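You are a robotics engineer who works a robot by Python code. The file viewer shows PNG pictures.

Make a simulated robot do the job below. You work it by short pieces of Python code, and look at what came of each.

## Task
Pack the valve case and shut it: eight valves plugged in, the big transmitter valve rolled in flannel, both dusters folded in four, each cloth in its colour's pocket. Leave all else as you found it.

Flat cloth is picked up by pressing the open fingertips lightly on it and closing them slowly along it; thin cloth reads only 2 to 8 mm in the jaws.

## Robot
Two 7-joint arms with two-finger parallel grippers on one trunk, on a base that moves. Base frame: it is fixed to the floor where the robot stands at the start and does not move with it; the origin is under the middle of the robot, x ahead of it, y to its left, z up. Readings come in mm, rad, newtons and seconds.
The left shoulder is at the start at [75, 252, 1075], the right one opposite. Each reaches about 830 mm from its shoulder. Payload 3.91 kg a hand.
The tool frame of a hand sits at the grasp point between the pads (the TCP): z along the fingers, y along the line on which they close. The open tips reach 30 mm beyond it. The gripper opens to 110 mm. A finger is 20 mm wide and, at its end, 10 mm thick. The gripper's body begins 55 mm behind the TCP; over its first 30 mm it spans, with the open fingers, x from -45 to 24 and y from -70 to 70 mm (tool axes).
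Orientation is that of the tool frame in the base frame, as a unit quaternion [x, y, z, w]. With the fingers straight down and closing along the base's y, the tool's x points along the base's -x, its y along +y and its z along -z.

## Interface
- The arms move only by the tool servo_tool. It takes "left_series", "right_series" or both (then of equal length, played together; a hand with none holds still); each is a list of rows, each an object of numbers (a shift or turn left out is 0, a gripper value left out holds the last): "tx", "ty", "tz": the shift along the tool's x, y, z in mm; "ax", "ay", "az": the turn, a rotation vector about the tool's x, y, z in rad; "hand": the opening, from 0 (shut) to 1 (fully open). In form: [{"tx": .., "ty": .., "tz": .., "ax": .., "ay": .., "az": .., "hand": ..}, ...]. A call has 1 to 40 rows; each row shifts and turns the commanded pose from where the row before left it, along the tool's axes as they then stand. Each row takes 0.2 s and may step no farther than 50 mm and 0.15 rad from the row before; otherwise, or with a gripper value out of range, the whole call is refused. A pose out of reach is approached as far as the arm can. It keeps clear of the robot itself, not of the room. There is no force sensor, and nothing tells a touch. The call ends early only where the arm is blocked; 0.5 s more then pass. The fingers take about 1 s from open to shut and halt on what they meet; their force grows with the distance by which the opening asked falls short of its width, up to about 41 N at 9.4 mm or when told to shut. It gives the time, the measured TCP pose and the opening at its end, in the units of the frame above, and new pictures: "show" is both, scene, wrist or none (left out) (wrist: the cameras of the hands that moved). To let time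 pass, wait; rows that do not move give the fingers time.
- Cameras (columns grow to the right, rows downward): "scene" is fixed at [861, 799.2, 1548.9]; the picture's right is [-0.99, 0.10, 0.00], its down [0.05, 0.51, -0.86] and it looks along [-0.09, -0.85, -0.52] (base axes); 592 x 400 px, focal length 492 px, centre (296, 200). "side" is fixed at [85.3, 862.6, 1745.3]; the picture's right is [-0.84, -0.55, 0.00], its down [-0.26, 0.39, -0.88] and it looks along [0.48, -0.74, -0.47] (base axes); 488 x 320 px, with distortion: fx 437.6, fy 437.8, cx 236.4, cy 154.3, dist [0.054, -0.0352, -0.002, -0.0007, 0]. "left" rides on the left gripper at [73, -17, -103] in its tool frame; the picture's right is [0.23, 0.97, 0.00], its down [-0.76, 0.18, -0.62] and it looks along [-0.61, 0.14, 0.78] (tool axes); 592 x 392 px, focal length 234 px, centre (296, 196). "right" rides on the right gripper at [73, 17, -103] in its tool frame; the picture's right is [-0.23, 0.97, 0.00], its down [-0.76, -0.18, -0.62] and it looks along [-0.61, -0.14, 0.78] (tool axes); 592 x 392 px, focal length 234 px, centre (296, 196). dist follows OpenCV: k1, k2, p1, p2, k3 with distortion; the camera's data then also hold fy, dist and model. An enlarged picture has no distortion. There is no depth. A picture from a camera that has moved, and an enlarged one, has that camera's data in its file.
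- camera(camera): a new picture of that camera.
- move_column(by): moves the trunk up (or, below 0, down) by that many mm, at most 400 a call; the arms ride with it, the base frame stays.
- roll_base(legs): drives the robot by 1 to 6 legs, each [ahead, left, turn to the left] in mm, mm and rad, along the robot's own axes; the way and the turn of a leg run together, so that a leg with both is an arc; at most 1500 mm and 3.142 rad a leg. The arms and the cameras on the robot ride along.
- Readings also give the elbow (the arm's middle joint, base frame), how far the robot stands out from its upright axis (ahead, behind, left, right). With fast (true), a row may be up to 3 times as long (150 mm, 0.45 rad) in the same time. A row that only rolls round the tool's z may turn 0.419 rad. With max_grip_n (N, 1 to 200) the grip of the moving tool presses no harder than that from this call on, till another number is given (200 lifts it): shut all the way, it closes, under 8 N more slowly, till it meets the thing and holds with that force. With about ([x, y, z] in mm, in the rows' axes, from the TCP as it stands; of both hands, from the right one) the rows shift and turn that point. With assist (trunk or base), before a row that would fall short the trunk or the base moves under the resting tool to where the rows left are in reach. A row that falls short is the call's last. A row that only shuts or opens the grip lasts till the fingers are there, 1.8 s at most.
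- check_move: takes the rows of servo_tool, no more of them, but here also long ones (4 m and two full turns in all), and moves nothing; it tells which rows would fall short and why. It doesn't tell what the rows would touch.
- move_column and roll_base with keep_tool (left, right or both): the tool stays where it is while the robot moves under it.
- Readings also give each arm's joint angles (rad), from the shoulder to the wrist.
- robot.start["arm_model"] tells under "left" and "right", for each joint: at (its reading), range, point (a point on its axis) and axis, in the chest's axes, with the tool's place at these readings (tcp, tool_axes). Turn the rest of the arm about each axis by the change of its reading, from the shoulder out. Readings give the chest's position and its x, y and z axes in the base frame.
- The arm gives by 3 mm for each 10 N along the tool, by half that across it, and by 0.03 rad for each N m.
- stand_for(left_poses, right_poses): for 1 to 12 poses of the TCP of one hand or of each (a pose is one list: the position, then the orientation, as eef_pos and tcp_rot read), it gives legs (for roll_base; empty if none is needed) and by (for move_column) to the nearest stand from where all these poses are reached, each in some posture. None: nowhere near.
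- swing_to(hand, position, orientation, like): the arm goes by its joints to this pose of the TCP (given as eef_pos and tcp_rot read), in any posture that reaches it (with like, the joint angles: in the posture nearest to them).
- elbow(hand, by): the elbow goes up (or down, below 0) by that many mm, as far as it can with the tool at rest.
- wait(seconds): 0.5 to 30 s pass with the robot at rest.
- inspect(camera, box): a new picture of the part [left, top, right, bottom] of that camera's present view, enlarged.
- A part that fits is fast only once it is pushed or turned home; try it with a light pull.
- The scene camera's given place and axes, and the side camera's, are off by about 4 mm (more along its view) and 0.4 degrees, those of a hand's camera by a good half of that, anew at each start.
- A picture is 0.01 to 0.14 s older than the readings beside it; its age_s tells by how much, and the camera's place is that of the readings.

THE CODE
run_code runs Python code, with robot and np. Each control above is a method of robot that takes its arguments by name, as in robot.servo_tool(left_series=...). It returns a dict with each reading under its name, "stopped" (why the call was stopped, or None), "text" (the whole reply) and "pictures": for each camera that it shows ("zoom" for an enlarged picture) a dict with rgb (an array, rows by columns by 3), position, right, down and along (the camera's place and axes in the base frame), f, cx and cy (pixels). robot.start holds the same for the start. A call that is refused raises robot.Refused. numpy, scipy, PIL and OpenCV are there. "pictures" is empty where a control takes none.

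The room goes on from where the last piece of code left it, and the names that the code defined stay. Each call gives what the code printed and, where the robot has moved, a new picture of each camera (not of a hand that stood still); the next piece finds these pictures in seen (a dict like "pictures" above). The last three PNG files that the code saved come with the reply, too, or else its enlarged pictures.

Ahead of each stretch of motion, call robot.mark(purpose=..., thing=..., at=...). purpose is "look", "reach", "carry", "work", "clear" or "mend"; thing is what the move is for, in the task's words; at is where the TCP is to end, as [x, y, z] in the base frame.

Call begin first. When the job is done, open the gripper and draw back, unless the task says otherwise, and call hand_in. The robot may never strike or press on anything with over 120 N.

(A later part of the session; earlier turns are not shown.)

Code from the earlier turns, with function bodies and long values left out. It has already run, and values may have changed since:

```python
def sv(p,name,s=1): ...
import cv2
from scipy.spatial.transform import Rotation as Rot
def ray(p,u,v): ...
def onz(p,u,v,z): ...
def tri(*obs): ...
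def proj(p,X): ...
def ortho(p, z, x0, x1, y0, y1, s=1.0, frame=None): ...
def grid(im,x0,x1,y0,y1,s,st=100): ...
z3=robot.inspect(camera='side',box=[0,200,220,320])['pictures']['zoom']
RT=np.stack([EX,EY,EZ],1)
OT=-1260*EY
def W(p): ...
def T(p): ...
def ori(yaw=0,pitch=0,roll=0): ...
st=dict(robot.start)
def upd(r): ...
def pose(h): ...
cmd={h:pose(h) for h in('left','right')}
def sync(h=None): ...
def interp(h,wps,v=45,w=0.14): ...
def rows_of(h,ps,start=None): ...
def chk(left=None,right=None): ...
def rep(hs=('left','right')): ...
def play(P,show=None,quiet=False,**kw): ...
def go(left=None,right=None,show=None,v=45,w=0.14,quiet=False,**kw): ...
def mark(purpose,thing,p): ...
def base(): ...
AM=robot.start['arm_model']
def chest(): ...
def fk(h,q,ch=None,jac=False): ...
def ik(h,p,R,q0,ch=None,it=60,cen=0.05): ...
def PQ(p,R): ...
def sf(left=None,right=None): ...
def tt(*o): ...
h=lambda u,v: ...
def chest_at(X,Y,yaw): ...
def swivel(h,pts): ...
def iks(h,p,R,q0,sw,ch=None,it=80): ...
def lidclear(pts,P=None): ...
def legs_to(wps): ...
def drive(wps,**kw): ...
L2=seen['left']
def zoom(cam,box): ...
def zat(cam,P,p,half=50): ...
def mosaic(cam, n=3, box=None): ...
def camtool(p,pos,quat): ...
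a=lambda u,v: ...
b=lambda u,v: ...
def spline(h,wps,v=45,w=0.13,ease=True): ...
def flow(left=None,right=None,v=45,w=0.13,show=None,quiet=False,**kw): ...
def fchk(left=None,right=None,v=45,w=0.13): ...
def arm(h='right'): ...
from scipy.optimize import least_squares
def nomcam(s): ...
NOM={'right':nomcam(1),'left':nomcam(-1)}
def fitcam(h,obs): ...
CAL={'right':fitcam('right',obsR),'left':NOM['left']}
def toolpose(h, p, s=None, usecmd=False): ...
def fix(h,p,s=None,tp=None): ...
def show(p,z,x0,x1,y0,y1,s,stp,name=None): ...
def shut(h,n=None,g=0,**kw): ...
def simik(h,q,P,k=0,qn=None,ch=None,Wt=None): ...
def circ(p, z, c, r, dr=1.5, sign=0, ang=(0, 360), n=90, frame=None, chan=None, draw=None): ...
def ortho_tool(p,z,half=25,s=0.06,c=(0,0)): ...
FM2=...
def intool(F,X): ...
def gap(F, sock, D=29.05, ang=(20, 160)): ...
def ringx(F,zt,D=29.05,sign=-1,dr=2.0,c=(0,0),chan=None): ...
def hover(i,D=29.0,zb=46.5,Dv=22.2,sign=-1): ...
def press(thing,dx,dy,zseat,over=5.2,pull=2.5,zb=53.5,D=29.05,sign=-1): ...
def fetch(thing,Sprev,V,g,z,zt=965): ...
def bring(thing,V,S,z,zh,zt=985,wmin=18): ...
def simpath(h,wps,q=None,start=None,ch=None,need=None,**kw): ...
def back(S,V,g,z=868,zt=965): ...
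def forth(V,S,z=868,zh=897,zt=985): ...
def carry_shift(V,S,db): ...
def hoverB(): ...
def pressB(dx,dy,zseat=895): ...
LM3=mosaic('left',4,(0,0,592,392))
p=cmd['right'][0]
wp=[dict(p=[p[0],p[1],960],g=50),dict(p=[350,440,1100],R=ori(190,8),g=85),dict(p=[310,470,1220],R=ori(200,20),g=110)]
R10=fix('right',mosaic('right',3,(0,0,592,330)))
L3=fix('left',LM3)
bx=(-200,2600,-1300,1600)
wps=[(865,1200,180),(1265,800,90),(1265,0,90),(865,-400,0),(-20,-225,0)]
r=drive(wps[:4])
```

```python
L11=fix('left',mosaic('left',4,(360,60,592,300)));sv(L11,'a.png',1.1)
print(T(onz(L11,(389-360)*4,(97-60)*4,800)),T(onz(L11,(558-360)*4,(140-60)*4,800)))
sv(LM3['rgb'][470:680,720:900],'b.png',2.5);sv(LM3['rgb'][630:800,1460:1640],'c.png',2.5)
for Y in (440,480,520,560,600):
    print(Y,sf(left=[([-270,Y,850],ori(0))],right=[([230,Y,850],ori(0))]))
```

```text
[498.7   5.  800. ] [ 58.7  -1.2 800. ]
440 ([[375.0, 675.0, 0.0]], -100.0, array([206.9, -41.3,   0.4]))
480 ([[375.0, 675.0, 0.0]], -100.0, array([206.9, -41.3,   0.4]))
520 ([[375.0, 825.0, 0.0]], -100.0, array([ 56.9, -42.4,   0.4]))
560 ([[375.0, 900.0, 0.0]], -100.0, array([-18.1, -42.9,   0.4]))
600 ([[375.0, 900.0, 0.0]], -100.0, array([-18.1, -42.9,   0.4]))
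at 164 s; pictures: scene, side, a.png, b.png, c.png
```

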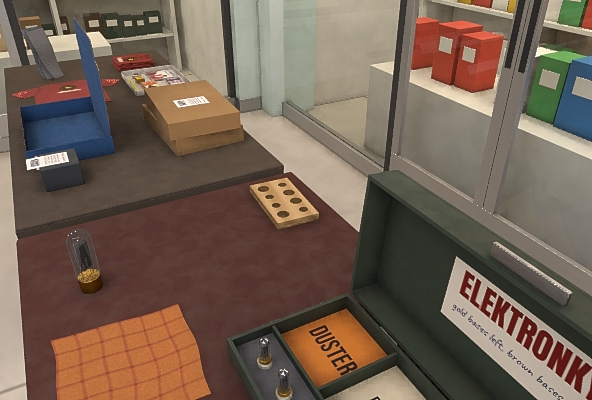

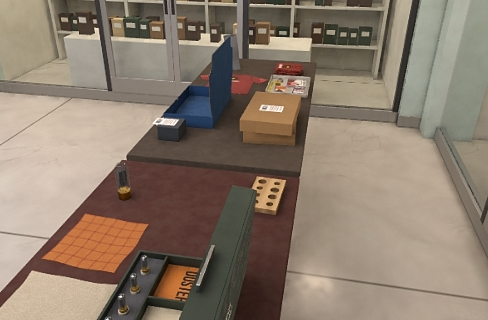

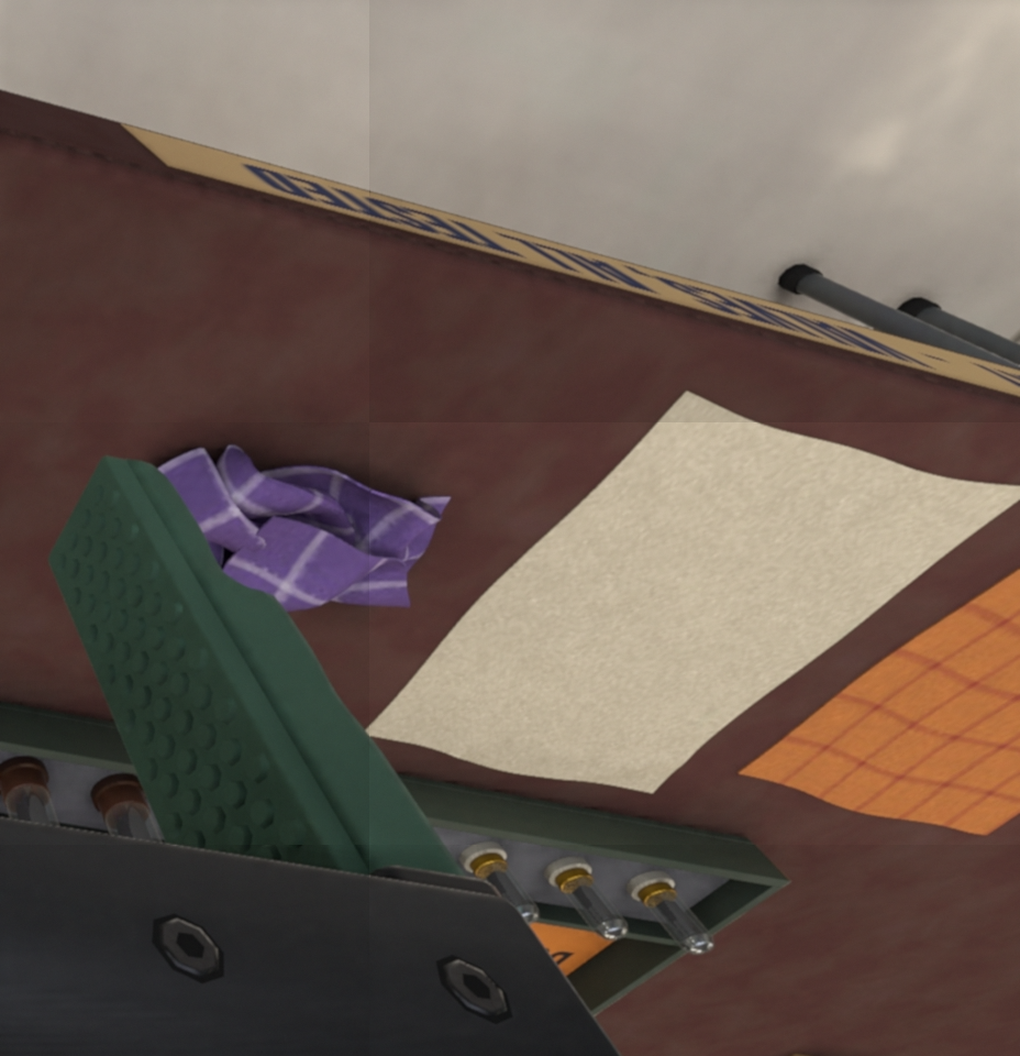

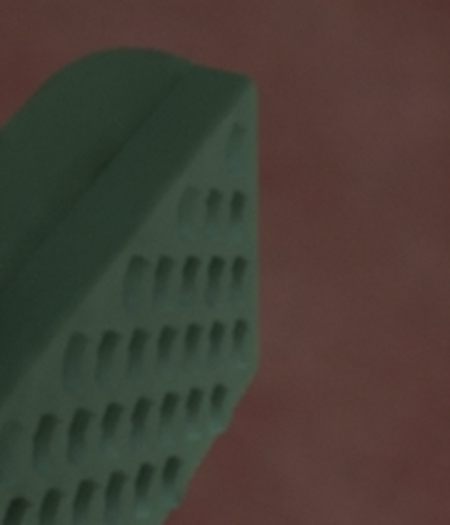

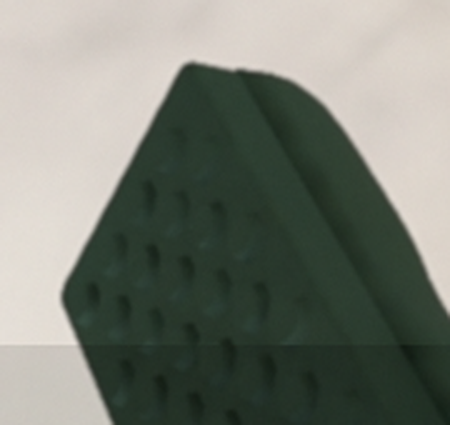

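```python
def fitcam(h,obs,fp=(-0.34,0.57,0.06)):
    c0,C0=NOM[h]
    def res(x):
        c=c0+x[:3];C=Rot.from_rotvec(x[3:6]).as_matrix()@C0;r=[]
        for p,u,v,sx,sy,op in obs:
            X=np.array([sx*(10+fp[0]),sy*(op/2+fp[1]),30+fp[2]]);k=C.T@(X-c)
            r+=[(k[0]/k[2]-(u-p['cx'])/p['f'])/0.0012,(k[1]/k[2]-(v-p['cy'])/p['f'])/0.0012]
        return np.r_[r,x[:3]/1.6,x[3:6]/0.003]
    s=least_squares(res,np.zeros(6));print(np.round(s.x,4).tolist(),s.fun)
    return c0+s.x[:3],Rot.from_rotvec(s.x[3:6]).as_matrix()@C0
obsL=[(LM3,822.8,500.8,1,-1,109.8),(LM3,823.2,616.8,-1,-1,109.8),(LM3,1534.8,654,1,1,109.8),(LM3,1484,748.8,-1,1,109.8)]
CAL['left']=fitcam('left',obsL);L11=fix('left',L11,tp=L11['tool'])
print(sf(left=[([-546,143,880],ori(-120,-60)),([-60,50,830],ori(-90))]))
r=drive([(-20,-225,0)]);rep()
L12=fix('left',mosaic('left',3,(0,0,592,260)));sv(L12,'a.png',0.8)
bx=(-450,500,0,400)
sv(np.vstack([show(p,801,*bx,0.7,50) for p in (R10,L11)]),'b.png')
```

```text
[-1.1683, 0.3573, 2.4011, 0.0009, -0.0001, -0.0012] [ 0.  -0.4  0.3  0.7 -0.1 -0.1 -0.2 -0.2 -0.7  0.2  1.5  0.3 -0.  -0.4]
([[225.0, 675.0, 0.0]], 0.0, array([ 208. , -191.3,    0.4]))
t 172.5 base [ -14.1 -221.5   -0.2] stopped None out [447.0, 280.0, 506.0, 559.0]
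left [-182.9  173.  1219.1] err [0. 0. 0.] rot err [0. 0. 0.] open 109.8 q [1.89, 0.65, -1.13, 1.91, 1.82, -2.0, 1.33] elb [-444.1   78.3 1273.5]
right [ 206.3  197.6 1222.2] err [0. 0. 0.] rot err [0. 0. 0.] open 110.0 q [2.4, 0.89, -1.73, 2.09, -1.43, 1.52, -1.95] elb [ 479.    -8.  1362.2]
at 172 s; pictures: scene, right, left, side, a.png, b.png
```

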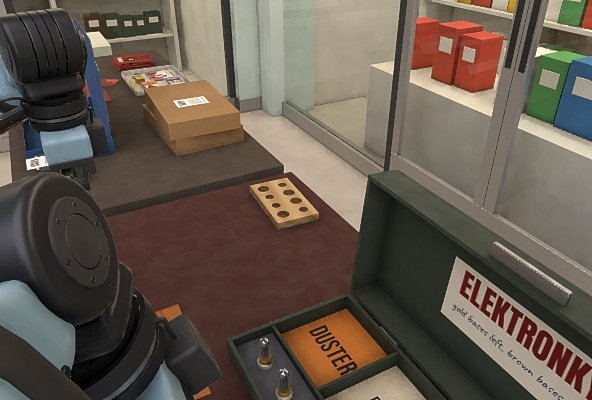

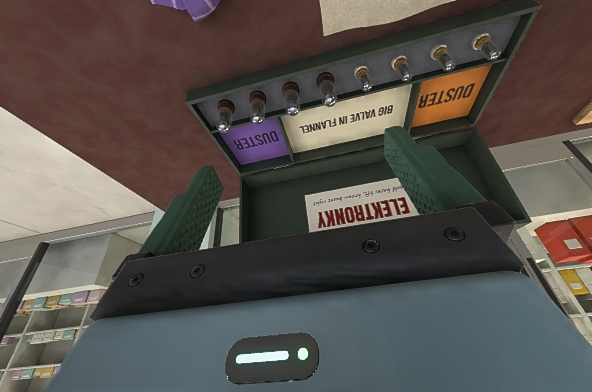

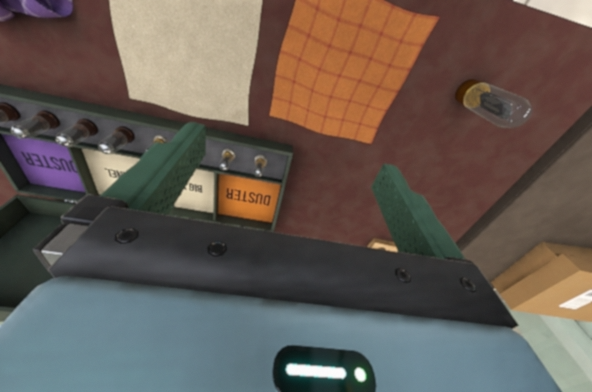

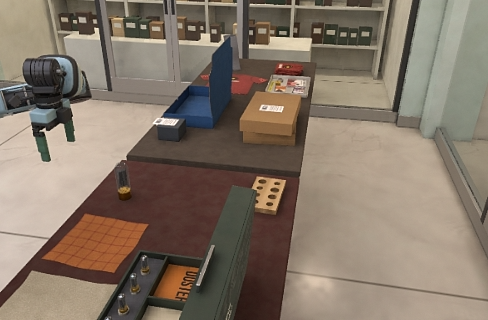

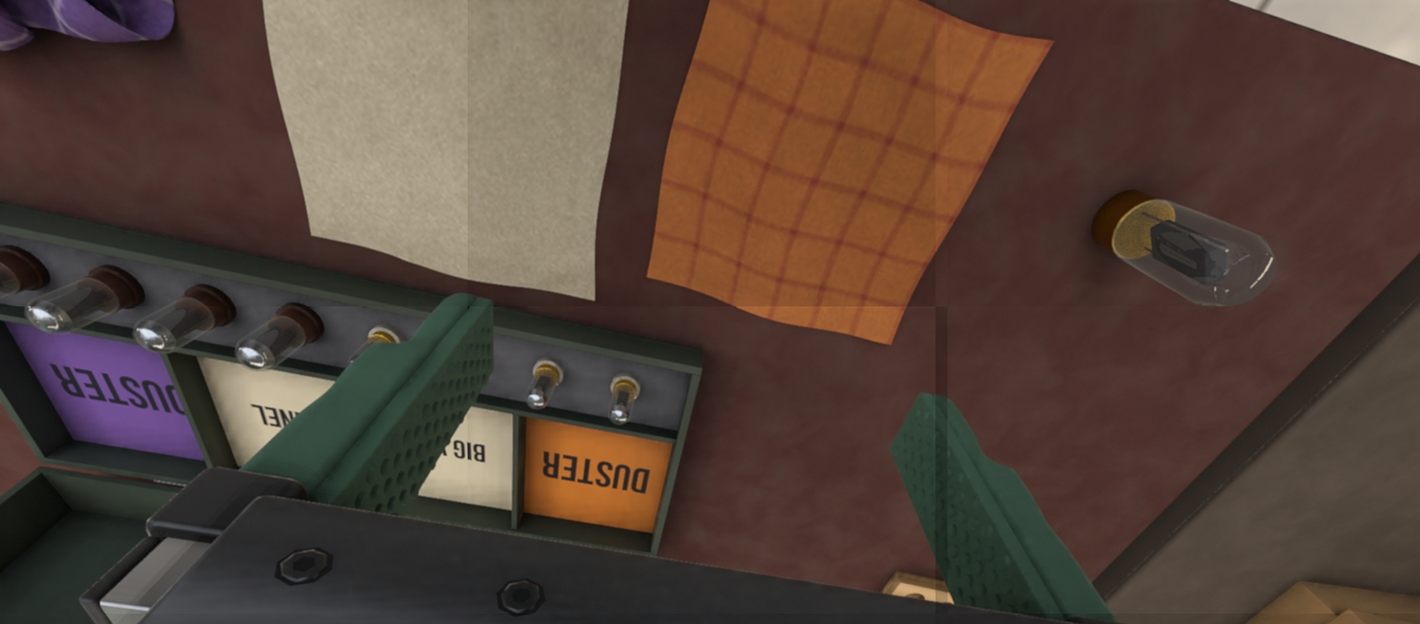

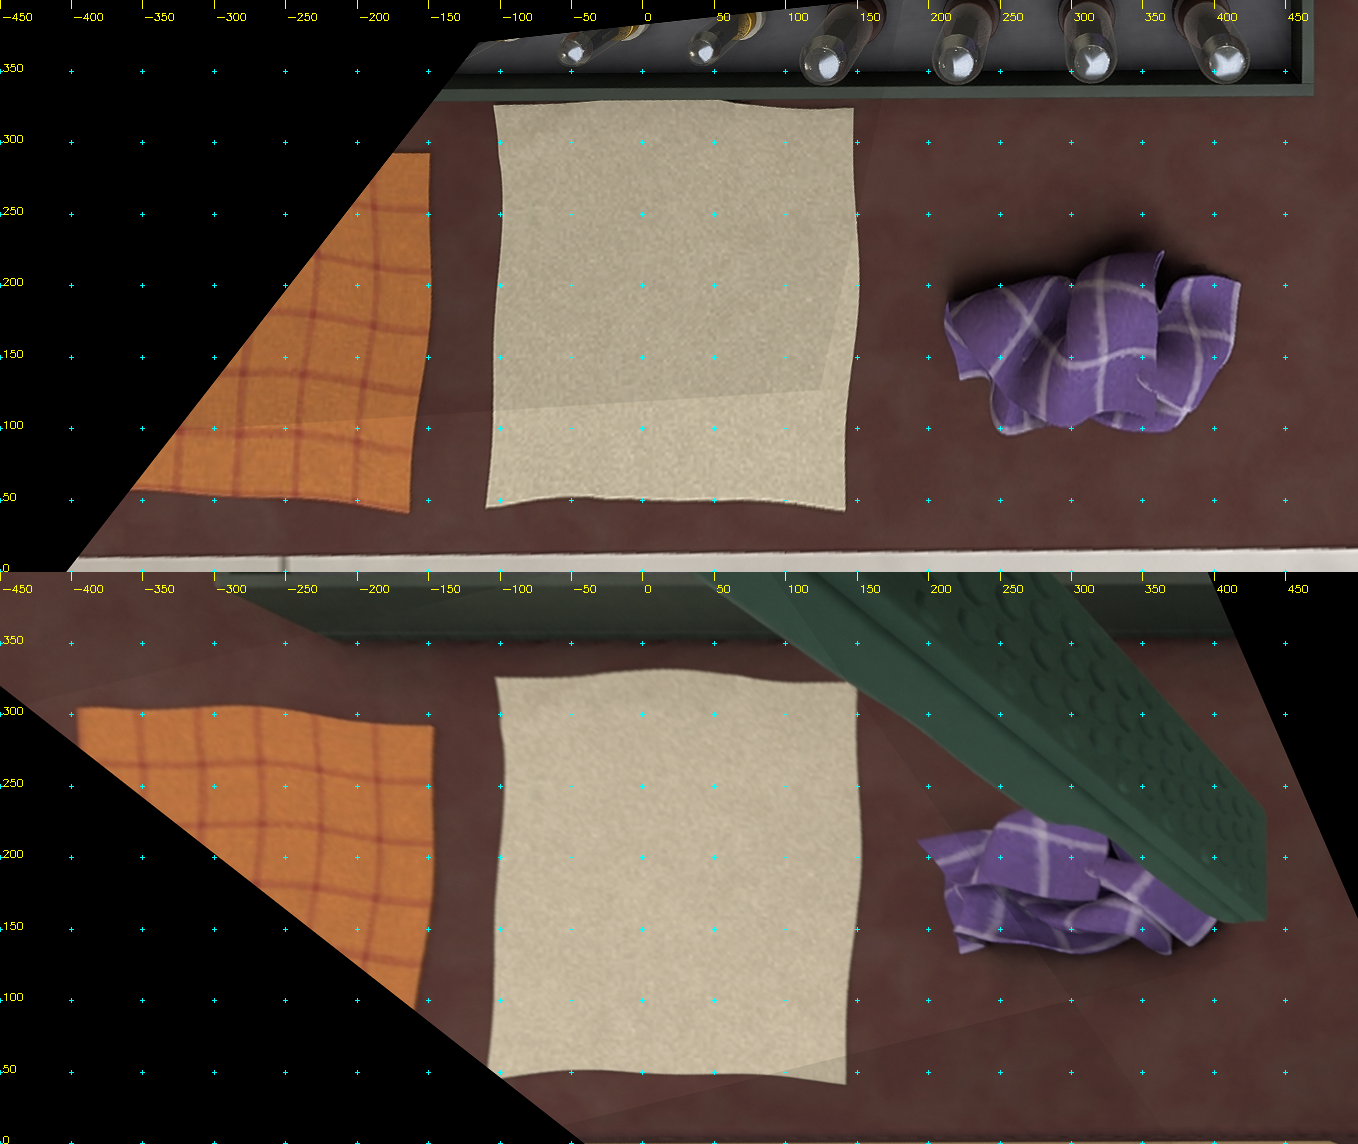

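```python
ZL=fix('left',zoom('left',[445,68,545,135]));ZD=zoom('side',[84,152,165,205])
def drawcyl(p,c,r,zs,col=(0,255,0),s=1):
    im=cv2.resize(p['rgb'],None,fx=s,fy=s,interpolation=cv2.INTER_CUBIC);A=np.linspace(0,2*np.pi,60)
    for z,rr in zs:
        P=np.stack([c[0]+rr*np.cos(A),c[1]+rr*np.sin(A),np.full(60,z)],1);uv=proj(p,OT+P@RT.T)*s
        cv2.polylines(im,[np.round(uv*8).astype(np.int32)],False,col,1,cv2.LINE_AA,3)
    return im
zs=[(800,23),(830,23),(920,23),(942,6)]
c=(-546,143.5)
sv(drawcyl(ZL,c,0,zs,s=1.6),'a.png');sv(np.hstack([drawcyl(ZD,c,0,zs,s=1.25),drawcyl(z3 if z3['rgb'].shape[0]==400 else fix('right',zoom('right',[0,0,60,40])),c,0,zs)[:400,:10] if 0 else np.zeros((400,1,3),np.uint8)]),'b.png')
sv(drawcyl(dict(FM2,rgb=FM2['rgb'][680:940,30:330],cx=FM2['cx']-30,cy=FM2['cy']-680),c,0,zs,s=2.5),'c.png')
```

```text
Traceback (most recent call last):
  File "code55", line 11, in <module>
    sv(drawcyl(ZL,c,0,zs,s=1.6),'a.png');sv(np.hstack([drawcyl(ZD,c,0,zs,s=1.25),drawcyl(z3 if z3['rgb'].shape[0]==400 else fix('right',zoom('right',[0,0,60,40])),c,0,zs)[:400,:10] if 0 else np.zeros((400,1,3),np.uint8)]),'b.png')
                                            ~~~~~~~~~^^^^^^^^^^^^^^^^^^^^^^^^^^^^^^^^^^^^^^^^^^^^^^^^^^^^^^^^^^^^^^^^^^^^^^^^^^^^^^^^^^^^^^^^^^^^^^^^^^^^^^^^^^^^^^^^^^^^^^^^^^^^^^^^^^^^^^^^^^^^^^^^^^^^^^^^^^^^^^^^^^^^^^^^
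ValueError: all the input array dimensions except for the concatenation axis must match exactly, but along dimension 0, the array at index 0 has size 401 and the array at index 1 has size 400
at 172 s; pictures: a.png
```

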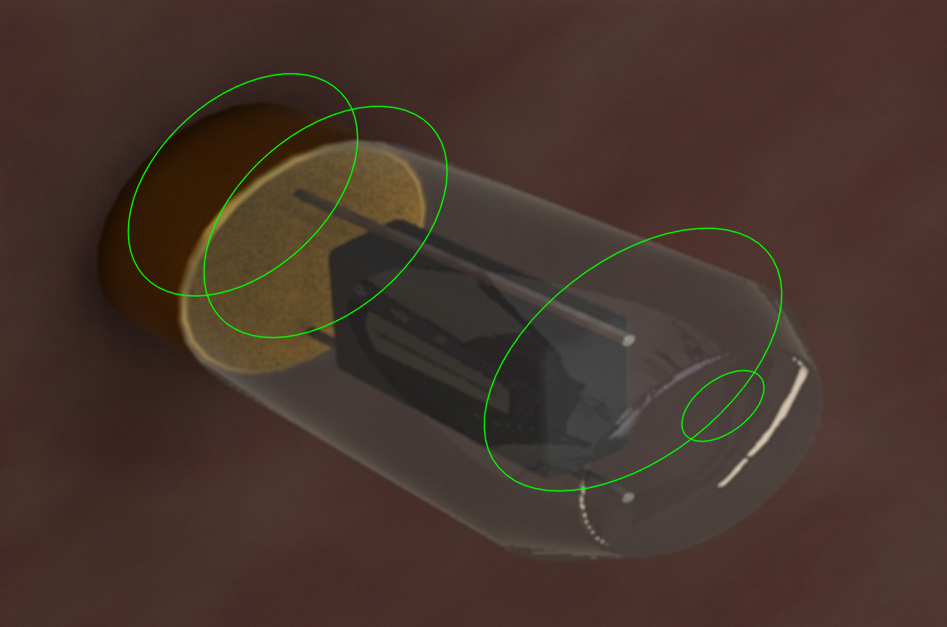

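```python
print([T(onz(L12,u/.8,v/.8,801)) for u,v in [(893,345),(647,276),(1054,41),(595,300),(311,235)]])
print('R2',[T(onz(FM2,u/.85,v/.85,801)) for u,v in [(357,476),(711,527),(423,730),(1110,534)]])
print(circ(ZL,830,(-545,152),23,4,0,chan=(1,1,-1.5)))
zs=[(800,23),(830,23),(925,23),(948,12)];c=(-545,151)
sv(drawcyl(ZD,c,0,zs,s=1.5),'b.png')
sv(drawcyl(dict(FM2,rgb=FM2['rgb'][680:940,30:330],cx=FM2['cx']-30,cy=FM2['cy']-680),c,0,zs,s=2.2),'c.png')
sv(drawcyl(ZL,c,0,zs,s=1),'a.png')
```

```text
[array([-400.9,  305.7,  801. ]), array([-149.9,  293.1,  801. ]), array([-413.3,   54.3,  801. ]), array([-105.3,  327.1,  801. ]), array([146.2, 324.9, 801. ])]
R2 [array([-399. ,  305.4,  801. ]), array([-150.1,  295.1,  801. ]), array([-414.4,   55. ,  801. ]), array([145.6, 325.7, 801. ])]
[-546.76, 151.0, 46.57, 0.57]
at 172 s; pictures: b.png, c.png, a.png
```

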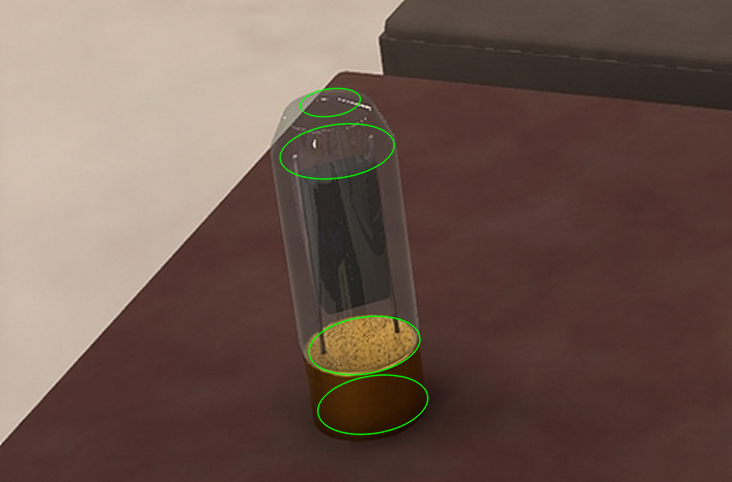

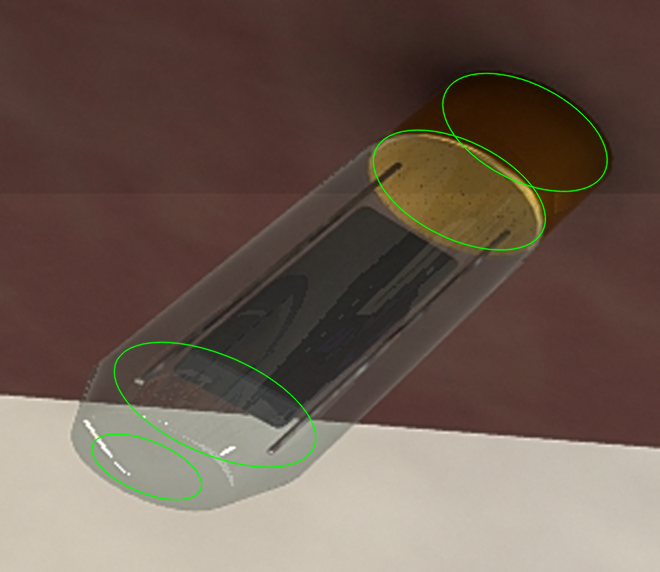

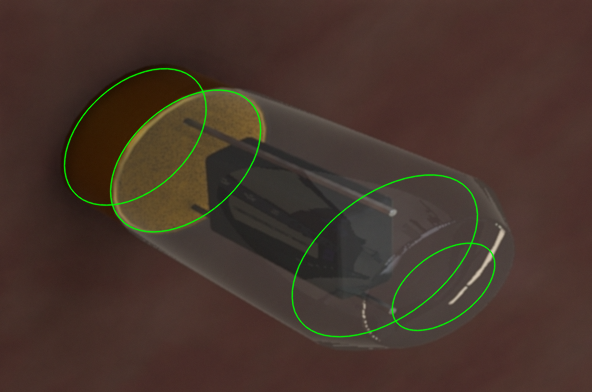

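```python
def simq(h,wps,q=None,start=None,ch=None,**kw):
    c0=cmd[h]
    if start: cmd[h]=start
    P=spline(h,wps,**kw);cmd[h]=c0
    Q=simik(h,st[h+'_joint angles'] if q is None else q,P,ch=ch);rg=np.array(AM[h]['range'])
    mg=np.array([np.minimum(x-rg[:,0],rg[:,1]-x) for x in Q])[min(3,len(Q)-1):];pts=fk(h,Q[-1],ch)[2]
    print(len(P),'end q',np.round(Q[-1],2).tolist(),'elbow',pts[3],'low elbow',round(min(fk(h,x,ch)[2][3][2] for x in Q)),'margin',round(mg.min(),2),'j',mg.min(0).argmin()+1,'err',round(np.linalg.norm(fk(h,Q[-1],ch)[0]-P[-1][0]),1))
    return Q[-1],(P[-1][0],P[-1][1])
BV=np.array([-546,151,865.])
for yaw in (-100,-120,-140):
    Rg=ori(yaw,-60);pg=BV-15*Rg[:,2];pre=pg-85*Rg[:,2]
    w1=[dict(p=[-300,110,1080],R=ori(yaw/2,-20),g=95),dict(p=pre,R=Rg,g=80),dict(p=pg,v=28)]
    q,s=simq('left',w1)
    Rp=ori(-90,30);pp=np.array([20-11,178,826.])-15*Rp[:,2]
    w2=[dict(p=pg+[5,0,50],v=30),dict(p=[-300,160,990],R=ori((yaw-90)/2,-20)),dict(p=pp+[-10,0,60],R=Rp),dict(p=pp,v=20)]
    q,s=simq('left',w2,q,s)
    fchk(left=w1+w2)
```

```text
20 end q [1.63, 1.05, -2.25, 1.86, 0.53, -1.7, -0.52] elbow [-541.1  -17.7 1185.1] low elbow 1185 margin 0.0 j 6 err 0.0
20 end q [1.32, 0.42, -1.66, 1.67, 1.26, -0.84, -0.33] elbow [-373.8   79.7 1087.3] low elbow 1087 margin 0.23 j 6 err 0.0
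39 rows: every row is in reach
23 end q [1.6, 1.2, -2.28, 2.0, 0.16, -1.56, -0.68] elbow [-566.9  -63.9 1188.5] low elbow 1189 margin 0.0 j 6 err 0.0
20 end q [1.32, 0.42, -1.66, 1.67, 1.26, -0.84, -0.33] elbow [-373.9   79.1 1086.3] low elbow 1086 margin 0.26 j 4 err 0.0
41 rows: every row is in reach
25 end q [1.46, 1.4, -2.19, 2.06, -0.2, -1.27, -0.85] elbow [-588.3 -126.4 1192.9] low elbow 1193 margin 0.0 j 6 err 0.0
20 end q [1.25, 0.43, -1.58, 1.67, 1.22, -0.9, -0.35] elbow [-374.6   70.5 1071.9] low elbow 1072 margin 0.18 j 4 err 0.0
44 rows: every row is in reach
at 172 s; pictures: scene, side
```

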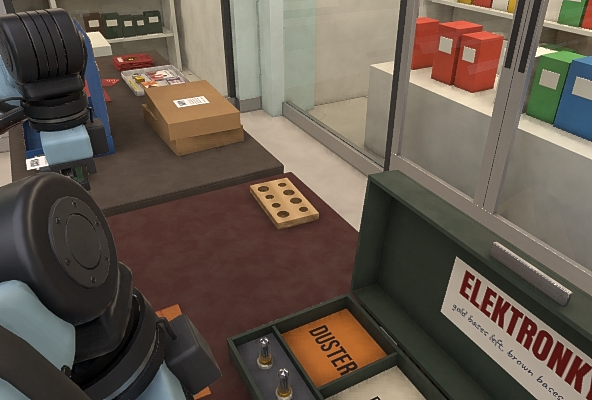

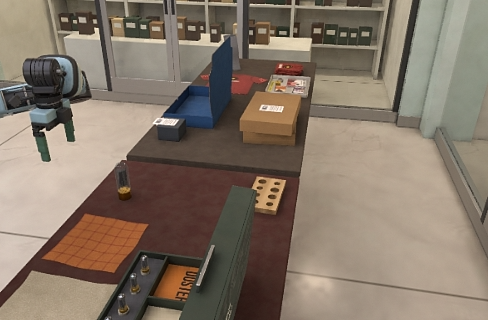

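```python
yaw=-120;Rg=ori(yaw,-60);pg=BV-15*Rg[:,2];pre=pg-85*Rg[:,2]
w1=[dict(p=[-300,130,1080],R=ori(yaw/2,-15),g=95),dict(p=pre,R=Rg,g=78),dict(p=pg,v=28)]
assert fchk(left=w1)
mark('reach','big transmitter valve',pg);flow(left=w1)
FL=fix('left',mosaic('left',3,(150,0,450,240)));sv(drawcyl(FL,(-546,151),0,[(800,23),(830,23),(865,23),(930,23)]),'a.png')
```

```text
23 rows: every row is in reach
t 177.5
left [-534.5  145.2  871. ] err [ 0.3  0.7 -1.5] rot err [ 0.1  0.  -0.1] open 77.6 q [1.5, 1.23, -2.16, 2.0, 0.14, -1.56, -0.72] elb [-570.7  -73.  1181.2]
at 177 s; pictures: scene, left, side, a.png
```

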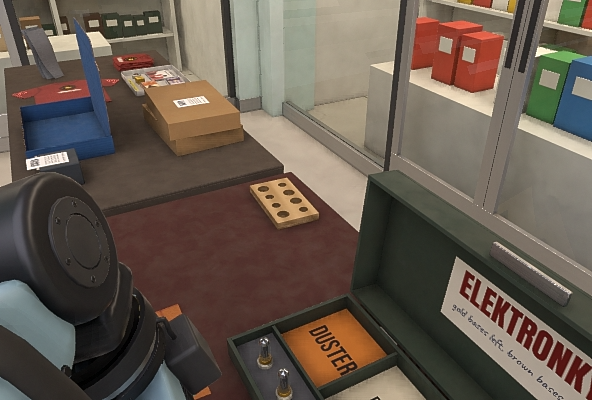

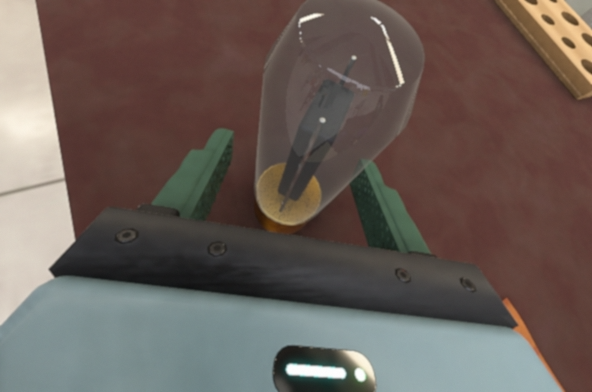

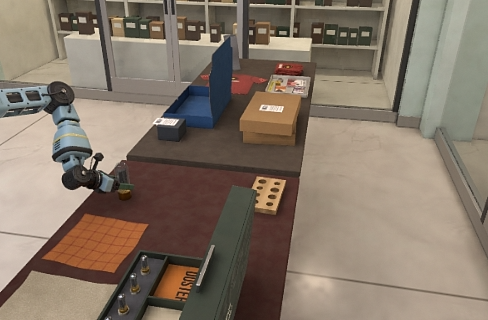

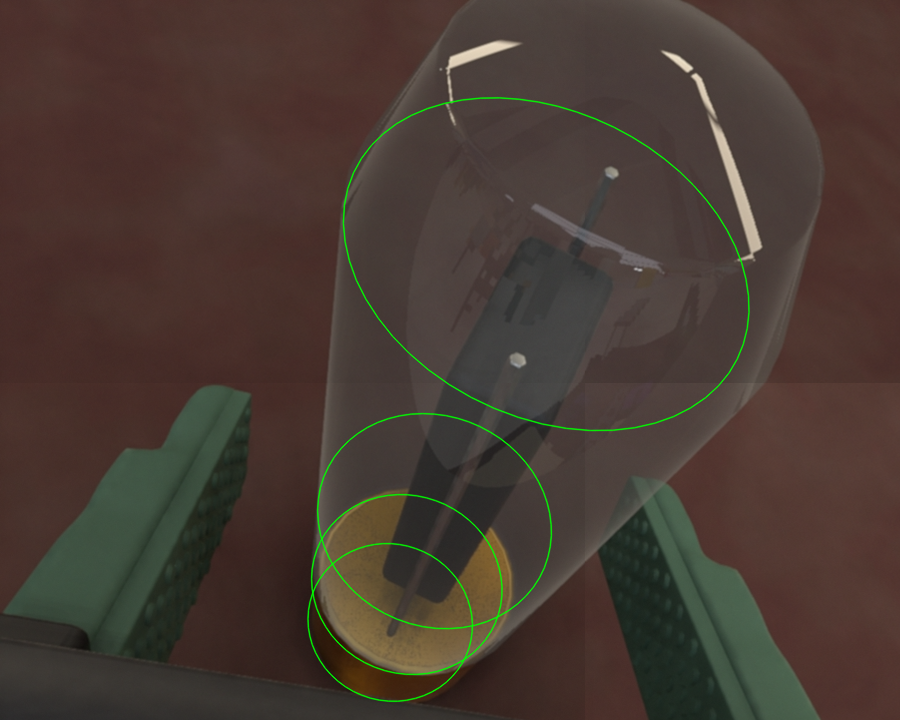

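```python
shut('left',22);assert st['left_opening']>40
Rp=ori(-90,30);pp=np.array([31,178,828.5])-15*Rp[:,2]
w2=[dict(p=pg+[3,0,45],v=28),dict(p=[-300,160,985],R=ori(-105,-20)),dict(p=pp+[-15,0,65],R=Rp),dict(p=pp,v=18)]
assert fchk(left=w2)
mark('carry','big transmitter valve',pp);flow(left=w2)
sv(robot.inspect(camera='side',box=[0,220,150,320])['pictures']['zoom'],'a.png',1.5)
```

```text
t 179.0 left opening 49.4 None
21 rows: every row is in reach
t 183.6
left [ 24.2 176.  841.8] err [ 0.7 -2.   0.3] rot err [-0.1 -0.1 -0.1] open 49.4 q [1.25, 0.37, -1.56, 1.64, 1.2, -0.92, -0.33] elb [-356.7   73.6 1064.5]
at 184 s; pictures: scene, left, side, a.png
```

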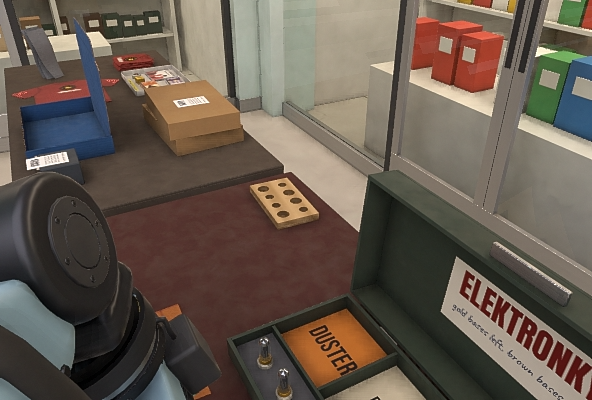

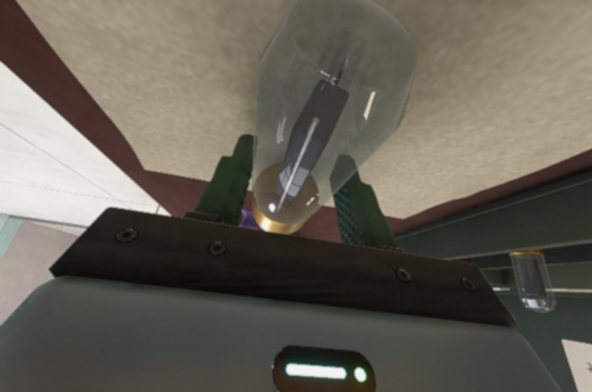

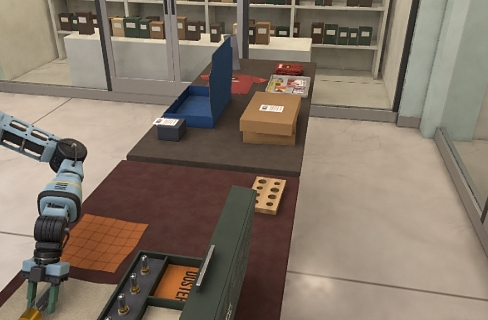

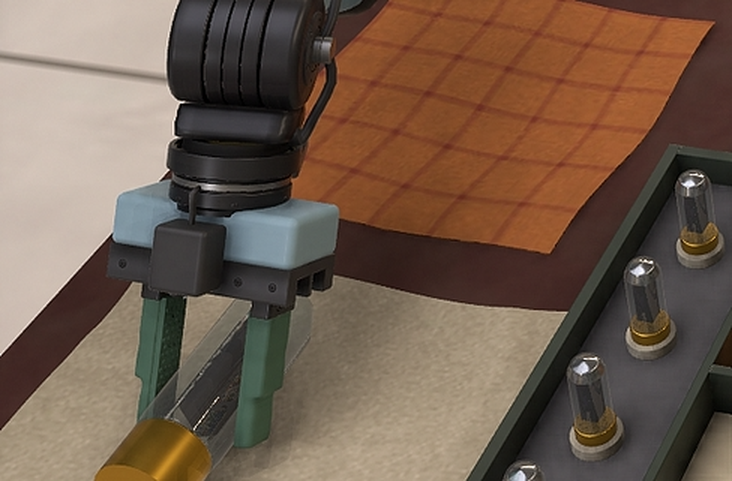

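```python
go(left=[dict(p=pp+[0,0,-2.5],n=1),dict(n=1)],quiet=True);print(pose('left')[0]-cmd['left'][0])
mark('clear','big transmitter valve',[-65,76,870])
go(left=[dict(g=56,n=2),dict(g=72,n=2)],quiet=True)
FL=fix('left',robot.camera(camera='left')['pictures']['left'])
wl=[dict(p=pp+[-25,0,65],g=66),dict(p=[-65,110,905],R=ori(-90,8),g=52),dict(p=[-65,78,862],R=ori(-90),g=44)]
wr=[dict(p=[150,110,1020],R=ori(60,5),g=70),dict(p=[105,78,900],R=ori(90),g=44),dict(p=[105,78,862])]
simq('left',wl);simq('right',wr);assert fchk(left=wl,right=wr)
mark('reach','flannel',[-65,78,862]);flow(left=wl,right=wr)
def both(z=801,bx=(-200,250,0,380),s=0.6,n=3,hs=('left','right'),name='a.png',stp=50):
    global FH
    FH={h:fix(h,mosaic(h,n,(0,0,592,270))) for h in hs}
    sv(np.hstack([show(FH[h],z,*bx,s,stp) for h in hs]),name)
both()
```

```text
[-0.3 -0.4 -0.1]
7 end q [1.39, 0.41, -1.75, 2.04, 1.07, -1.45, 0.12] elbow [-369.3   88.9 1102.5] low elbow 1075 margin 0.46 j 4 err 0.0
15 end q [1.72, 0.5, -2.12, 2.14, -1.99, 1.13, -2.96] elbow [ 378.4  100.2 1193.7] low elbow 1194 margin 0.04 j 7 err 0.0
15 rows: every row is in reach
t 189.6
left [-65.4  79.6 862.3] err [-0.4  1.6  0.3] rot err [-0.  -0.2  0.1] open 43.8 q [1.39, 0.41, -1.74, 2.04, 1.07, -1.46, 0.13] elb [-369.4   88.5 1100. ]
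right [104.5  78.3 861.7] err [-0.5  0.3 -0.3] rot err [-0.2 -0.1 -0.1] open 44.1 q [1.71, 0.5, -2.11, 2.14, -1.98, 1.14, -2.97] elb [ 377.8   98.5 1189.3]
at 190 s; pictures: scene, right, left, side, a.png
```

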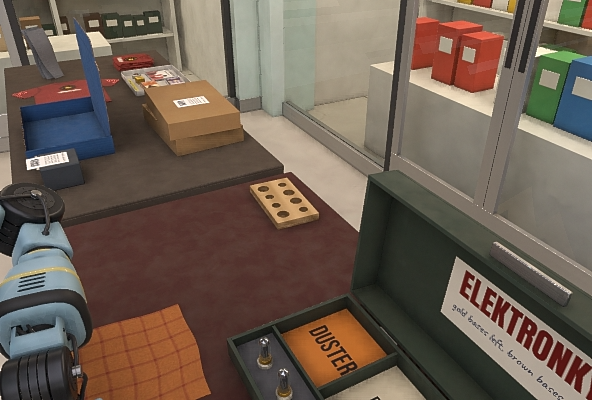

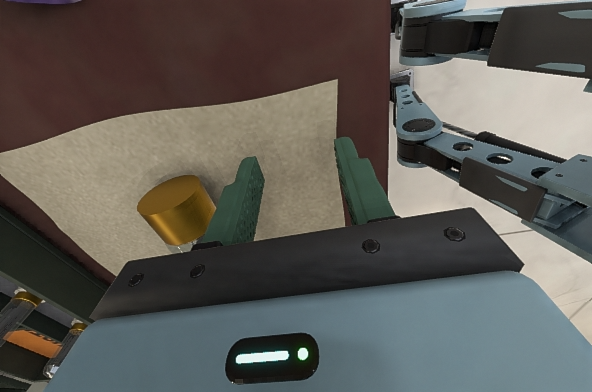

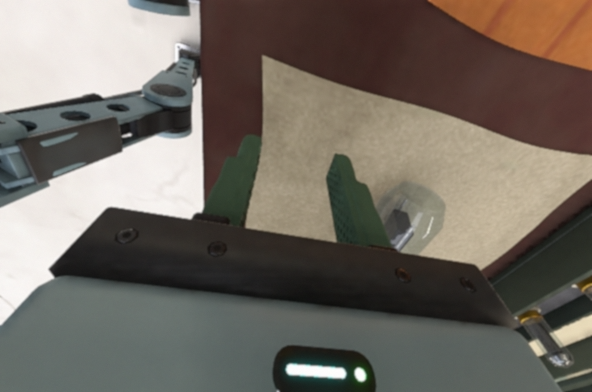

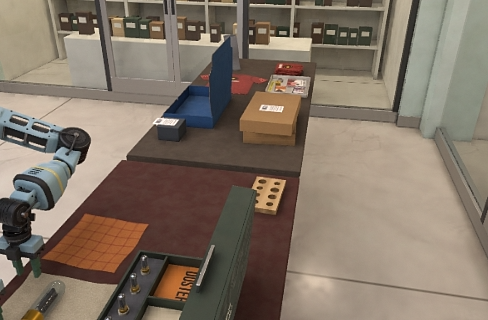

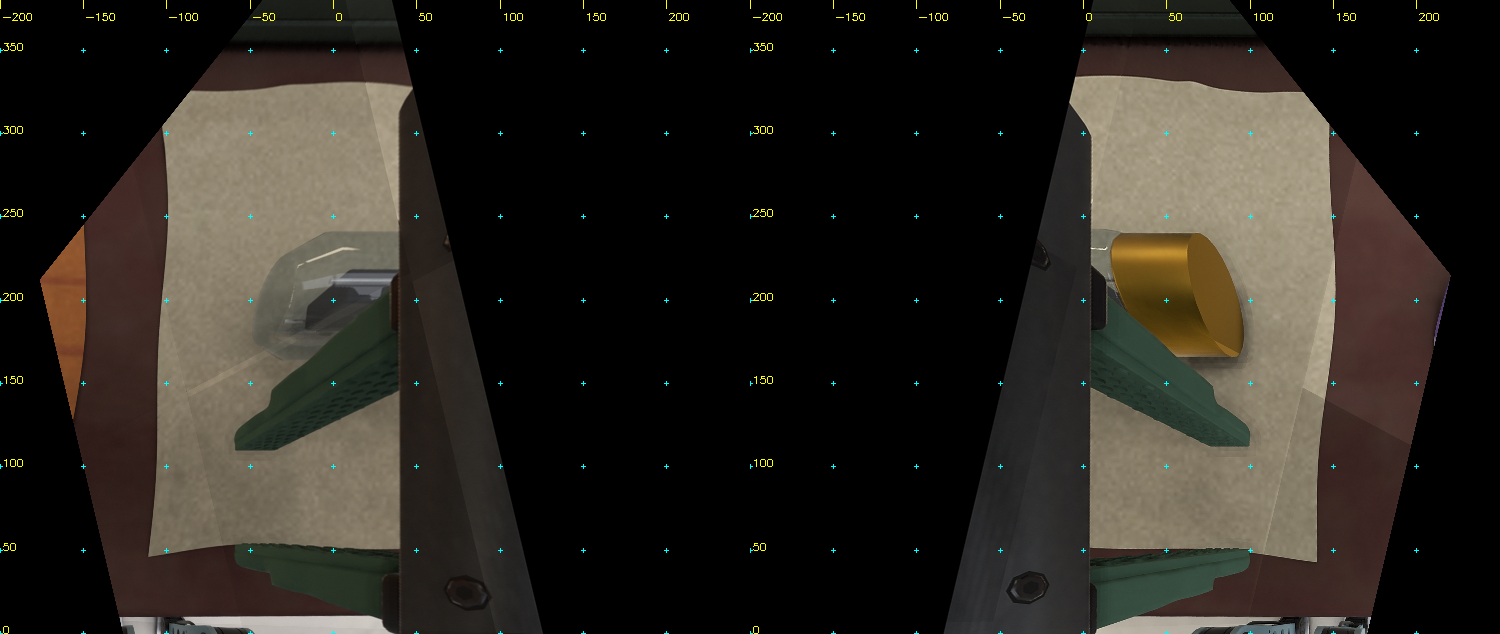

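```python
def arc(X,yaw,pts): return [dict(p=[X,y,z],R=ori(yaw)) for y,z in pts]
pts=[(78,830),(90,880),(140,925),(200,925),(250,890),(270,870)]
for yaw in (90,75,60):
    print(yaw,end=' ');simq('right',arc(105,yaw,pts));fchk(left=arc(-65,-90,pts),right=arc(105,yaw,pts))
for yaw in (90,75,60):
    print('far',yaw,end=' ');fchk(left=arc(-65,-90,[(200,920),(305,900),(305,830)]),right=arc(105,yaw,[(200,920),(305,900),(305,830)]))
```

```text
90 8 end q [1.76, 0.36, -2.05, 1.45, -1.56, 1.08, -3.0] elbow [ 331.8  119.  1205.1] low elbow 1178 margin 0.0 j 7 err 0.0
8 rows: right hand would fall short: row 4, 5, 6, 7, 8 (row 4: joint 3, 7 at its end (1 is at the shoulder); short by 23.0 mm and 0.0 rad; another posture of the arm reaches the last pose; with assist the robot looks for a place from which the rows are in reach)
75 10 end q [1.72, 0.37, -1.99, 1.45, -1.6, 1.11, -3.0] elbow [ 335.9  116.8 1196.1] low elbow 1166 margin 0.0 j 7 err 0.0
10 rows: right hand would fall short: row 7, 8, 9, 10 (row 7: joint 7 at its end (1 is at the shoulder); short by 18.0 mm and 0.0 rad; another posture of the arm reaches the last pose; with assist the robot looks for a place from which the rows are in reach)
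60 12 end q [1.68, 0.39, -1.92, 1.45, -1.65, 1.16, -3.0] elbow [ 340.7  113.5 1183.6] low elbow 1156 margin 0.0 j 7 err 0.0
12 rows: right hand would fall short: row 11, 12 (row 11: joint 7 at its end (1 is at the shoulder); short by 12.0 mm and 0.0 rad; another posture of the arm reaches the last pose; with assist the robot looks for a place from which the rows are in reach)
far 90 9 rows: right hand would fall short: row 2, 3, 4, 5, 6, 7 (row 2: joint 3, 7 at its end (1 is at the shoulder); short by 6.0 mm and 0.0 rad; another posture of the arm reaches the last pose; with assist the robot looks for a place from which the rows are in reach)
far 75 9 rows: right hand would fall short: row 3, 4, 5, 6, 7 (row 3: joint 7 at its end (1 is at the shoulder); short by 18.0 mm and 0.035 rad; another posture of the arm reaches the last pose; with assist the robot looks for a place from which the rows are in reach)
far 60 10 rows: right hand would fall short: row 7, 8, 10 (row 7: joint 7 at its end (1 is at the shoulder); short by 33.0 mm and 0.0 rad; another posture of the arm reaches the last pose; with assist the robot looks for a place from which the rows are in reach)
at 190 s; pictures: scene, side
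```

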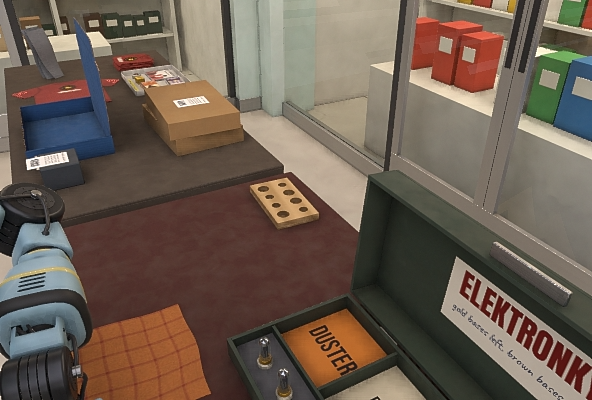

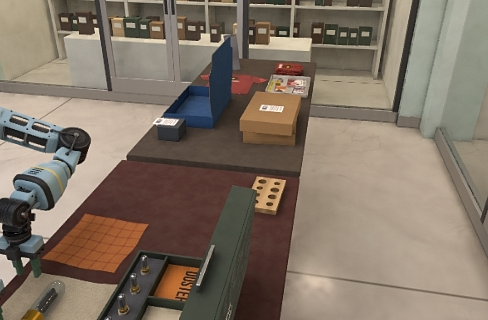

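```python
wr=[dict(R=ori(0),n=4),dict(R=ori(-90),n=4)]
chk(right=wr+arc(105,-90,pts))
mark('reach','flannel',[105,76,830]);go(right=wr)
flow(left=[dict(p=[-65,77,836],v=20),dict(p=[-65,77,830],v=5)],right=[dict(p=[105,76,836],v=20),dict(p=[105,76,830],v=5)])
def tips(hs=('left','right'),name='a.png',box=(200,90,400,225),s=1.2):
    sv(np.hstack([zoom(h,box)['rgb'] for h in hs]),name,s)
tips()
```

```text
every row is in reach
t 191.7
right [104.1  78.7 861.8] err [-0.9  0.7 -0.2] rot err [ 0.2 -0.   0. ] open 44.1 q [1.28, 0.62, -1.64, 2.14, -2.13, 1.5, -0.02] elb [ 408.8   45.5 1092. ]
t 192.8
left [-64.1  77.2 830.2] err [0.9 0.2 0.2] rot err [ 0.  -0.3 -0.1] open 43.8 q [1.33, 0.4, -1.77, 1.98, 1.01, -1.4, 0.1] elb [-370.2   80.6 1084.2]
right [103.7  76.9 831. ] err [-1.3  0.9  1. ] rot err [0. 0. 0.] open 44.1 q [1.23, 0.61, -1.67, 2.08, -2.19, 1.44, -0.04] elb [ 405.3   39.  1079. ]
at 193 s; pictures: scene, right, left, side, a.png
```

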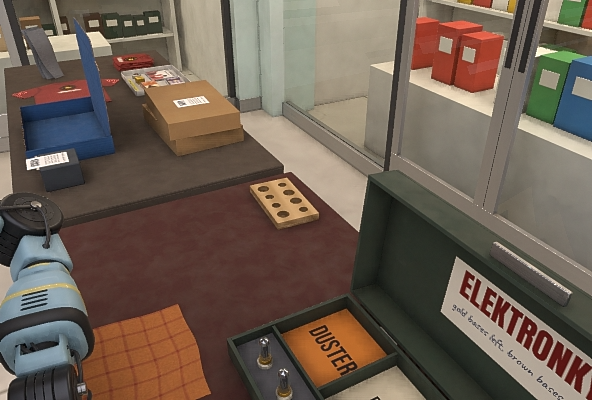

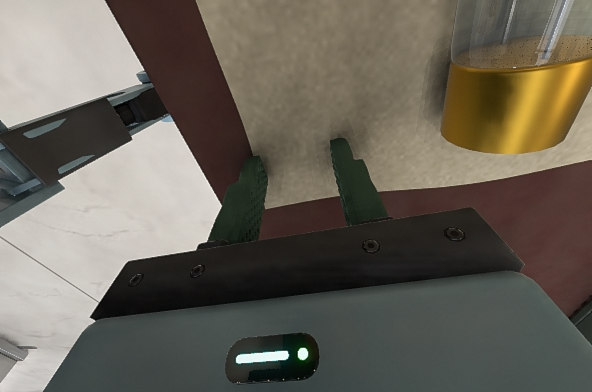

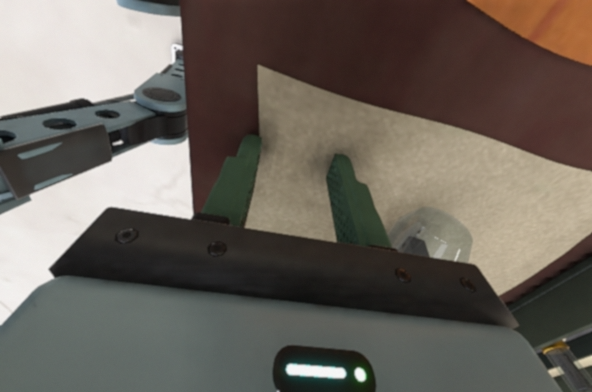

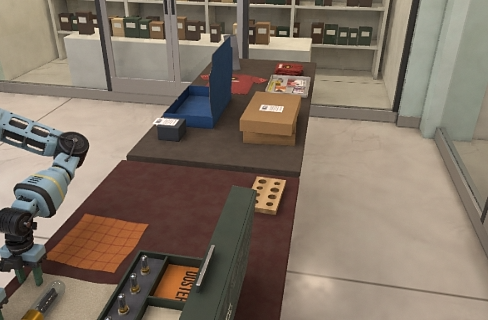

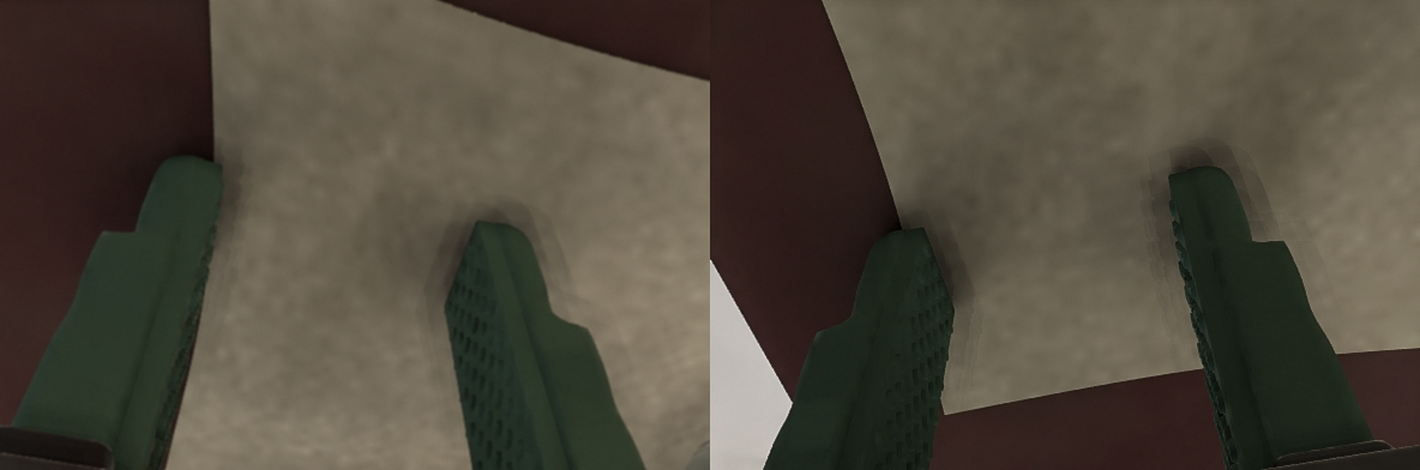

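```python
go(left=[dict(p=[-65,78,827.5],n=2)],right=[dict(p=[105,76,827.5],n=2)])
print([fix(h,robot.camera(camera=h)['pictures'][h])['tool'][0] for h in('left','right')])
```

```text
t 193.3
left [-64.   77.4 830.1] err [ 1.  -0.6  2.6] rot err [ 0.  -0.3 -0.1] open 43.8 q [1.33, 0.4, -1.77, 1.97, 1.01, -1.4, 0.1] elb [-370.2   80.6 1084.2]
right [103.7  76.9 830.9] err [-1.3  0.9  3.4] rot err [0. 0. 0.] open 43.9 q [1.23, 0.61, -1.67, 2.08, -2.19, 1.44, -0.04] elb [ 405.3   39.  1079. ]
[array([-64.1,  76.6, 830.7]), array([104.4,  76.7, 831.5])]
at 193 s; pictures: scene, side
```

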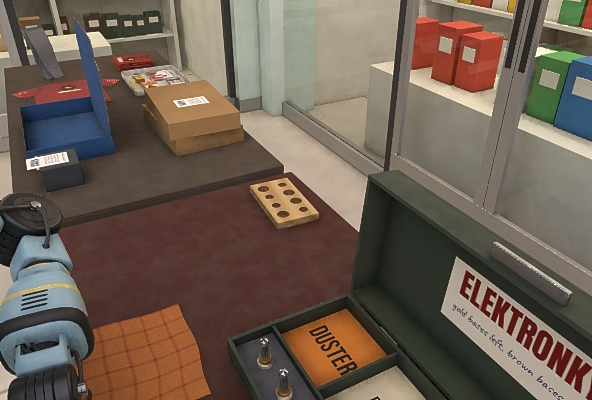

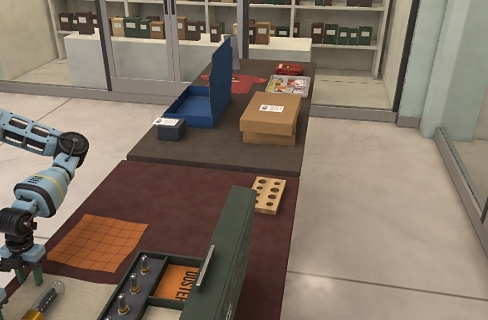

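```python
go(left=[dict(p=[-65,78,828.6],g=0,n=9),dict(n=2)],right=[dict(p=[105,76,828.6],g=0,n=9),dict(n=2)])
tips()
```

```text
t 198.3
left [-63.9  78.2 831. ] err [1.1 0.2 2.4] rot err [ 0.2 -0.3  0.1] open 2.1 q [1.34, 0.4, -1.78, 1.97, 1.01, -1.4, 0.11] elb [-369.8   84.6 1087.2]
right [103.8  77.1 830.7] err [-1.2  1.1  2.1] rot err [-0.   0.3  0.3] open 2.0 q [1.23, 0.61, -1.67, 2.08, -2.19, 1.44, -0.05] elb [ 405.3   39.  1079. ]
at 198 s; pictures: scene, right, left, side, a.png
```

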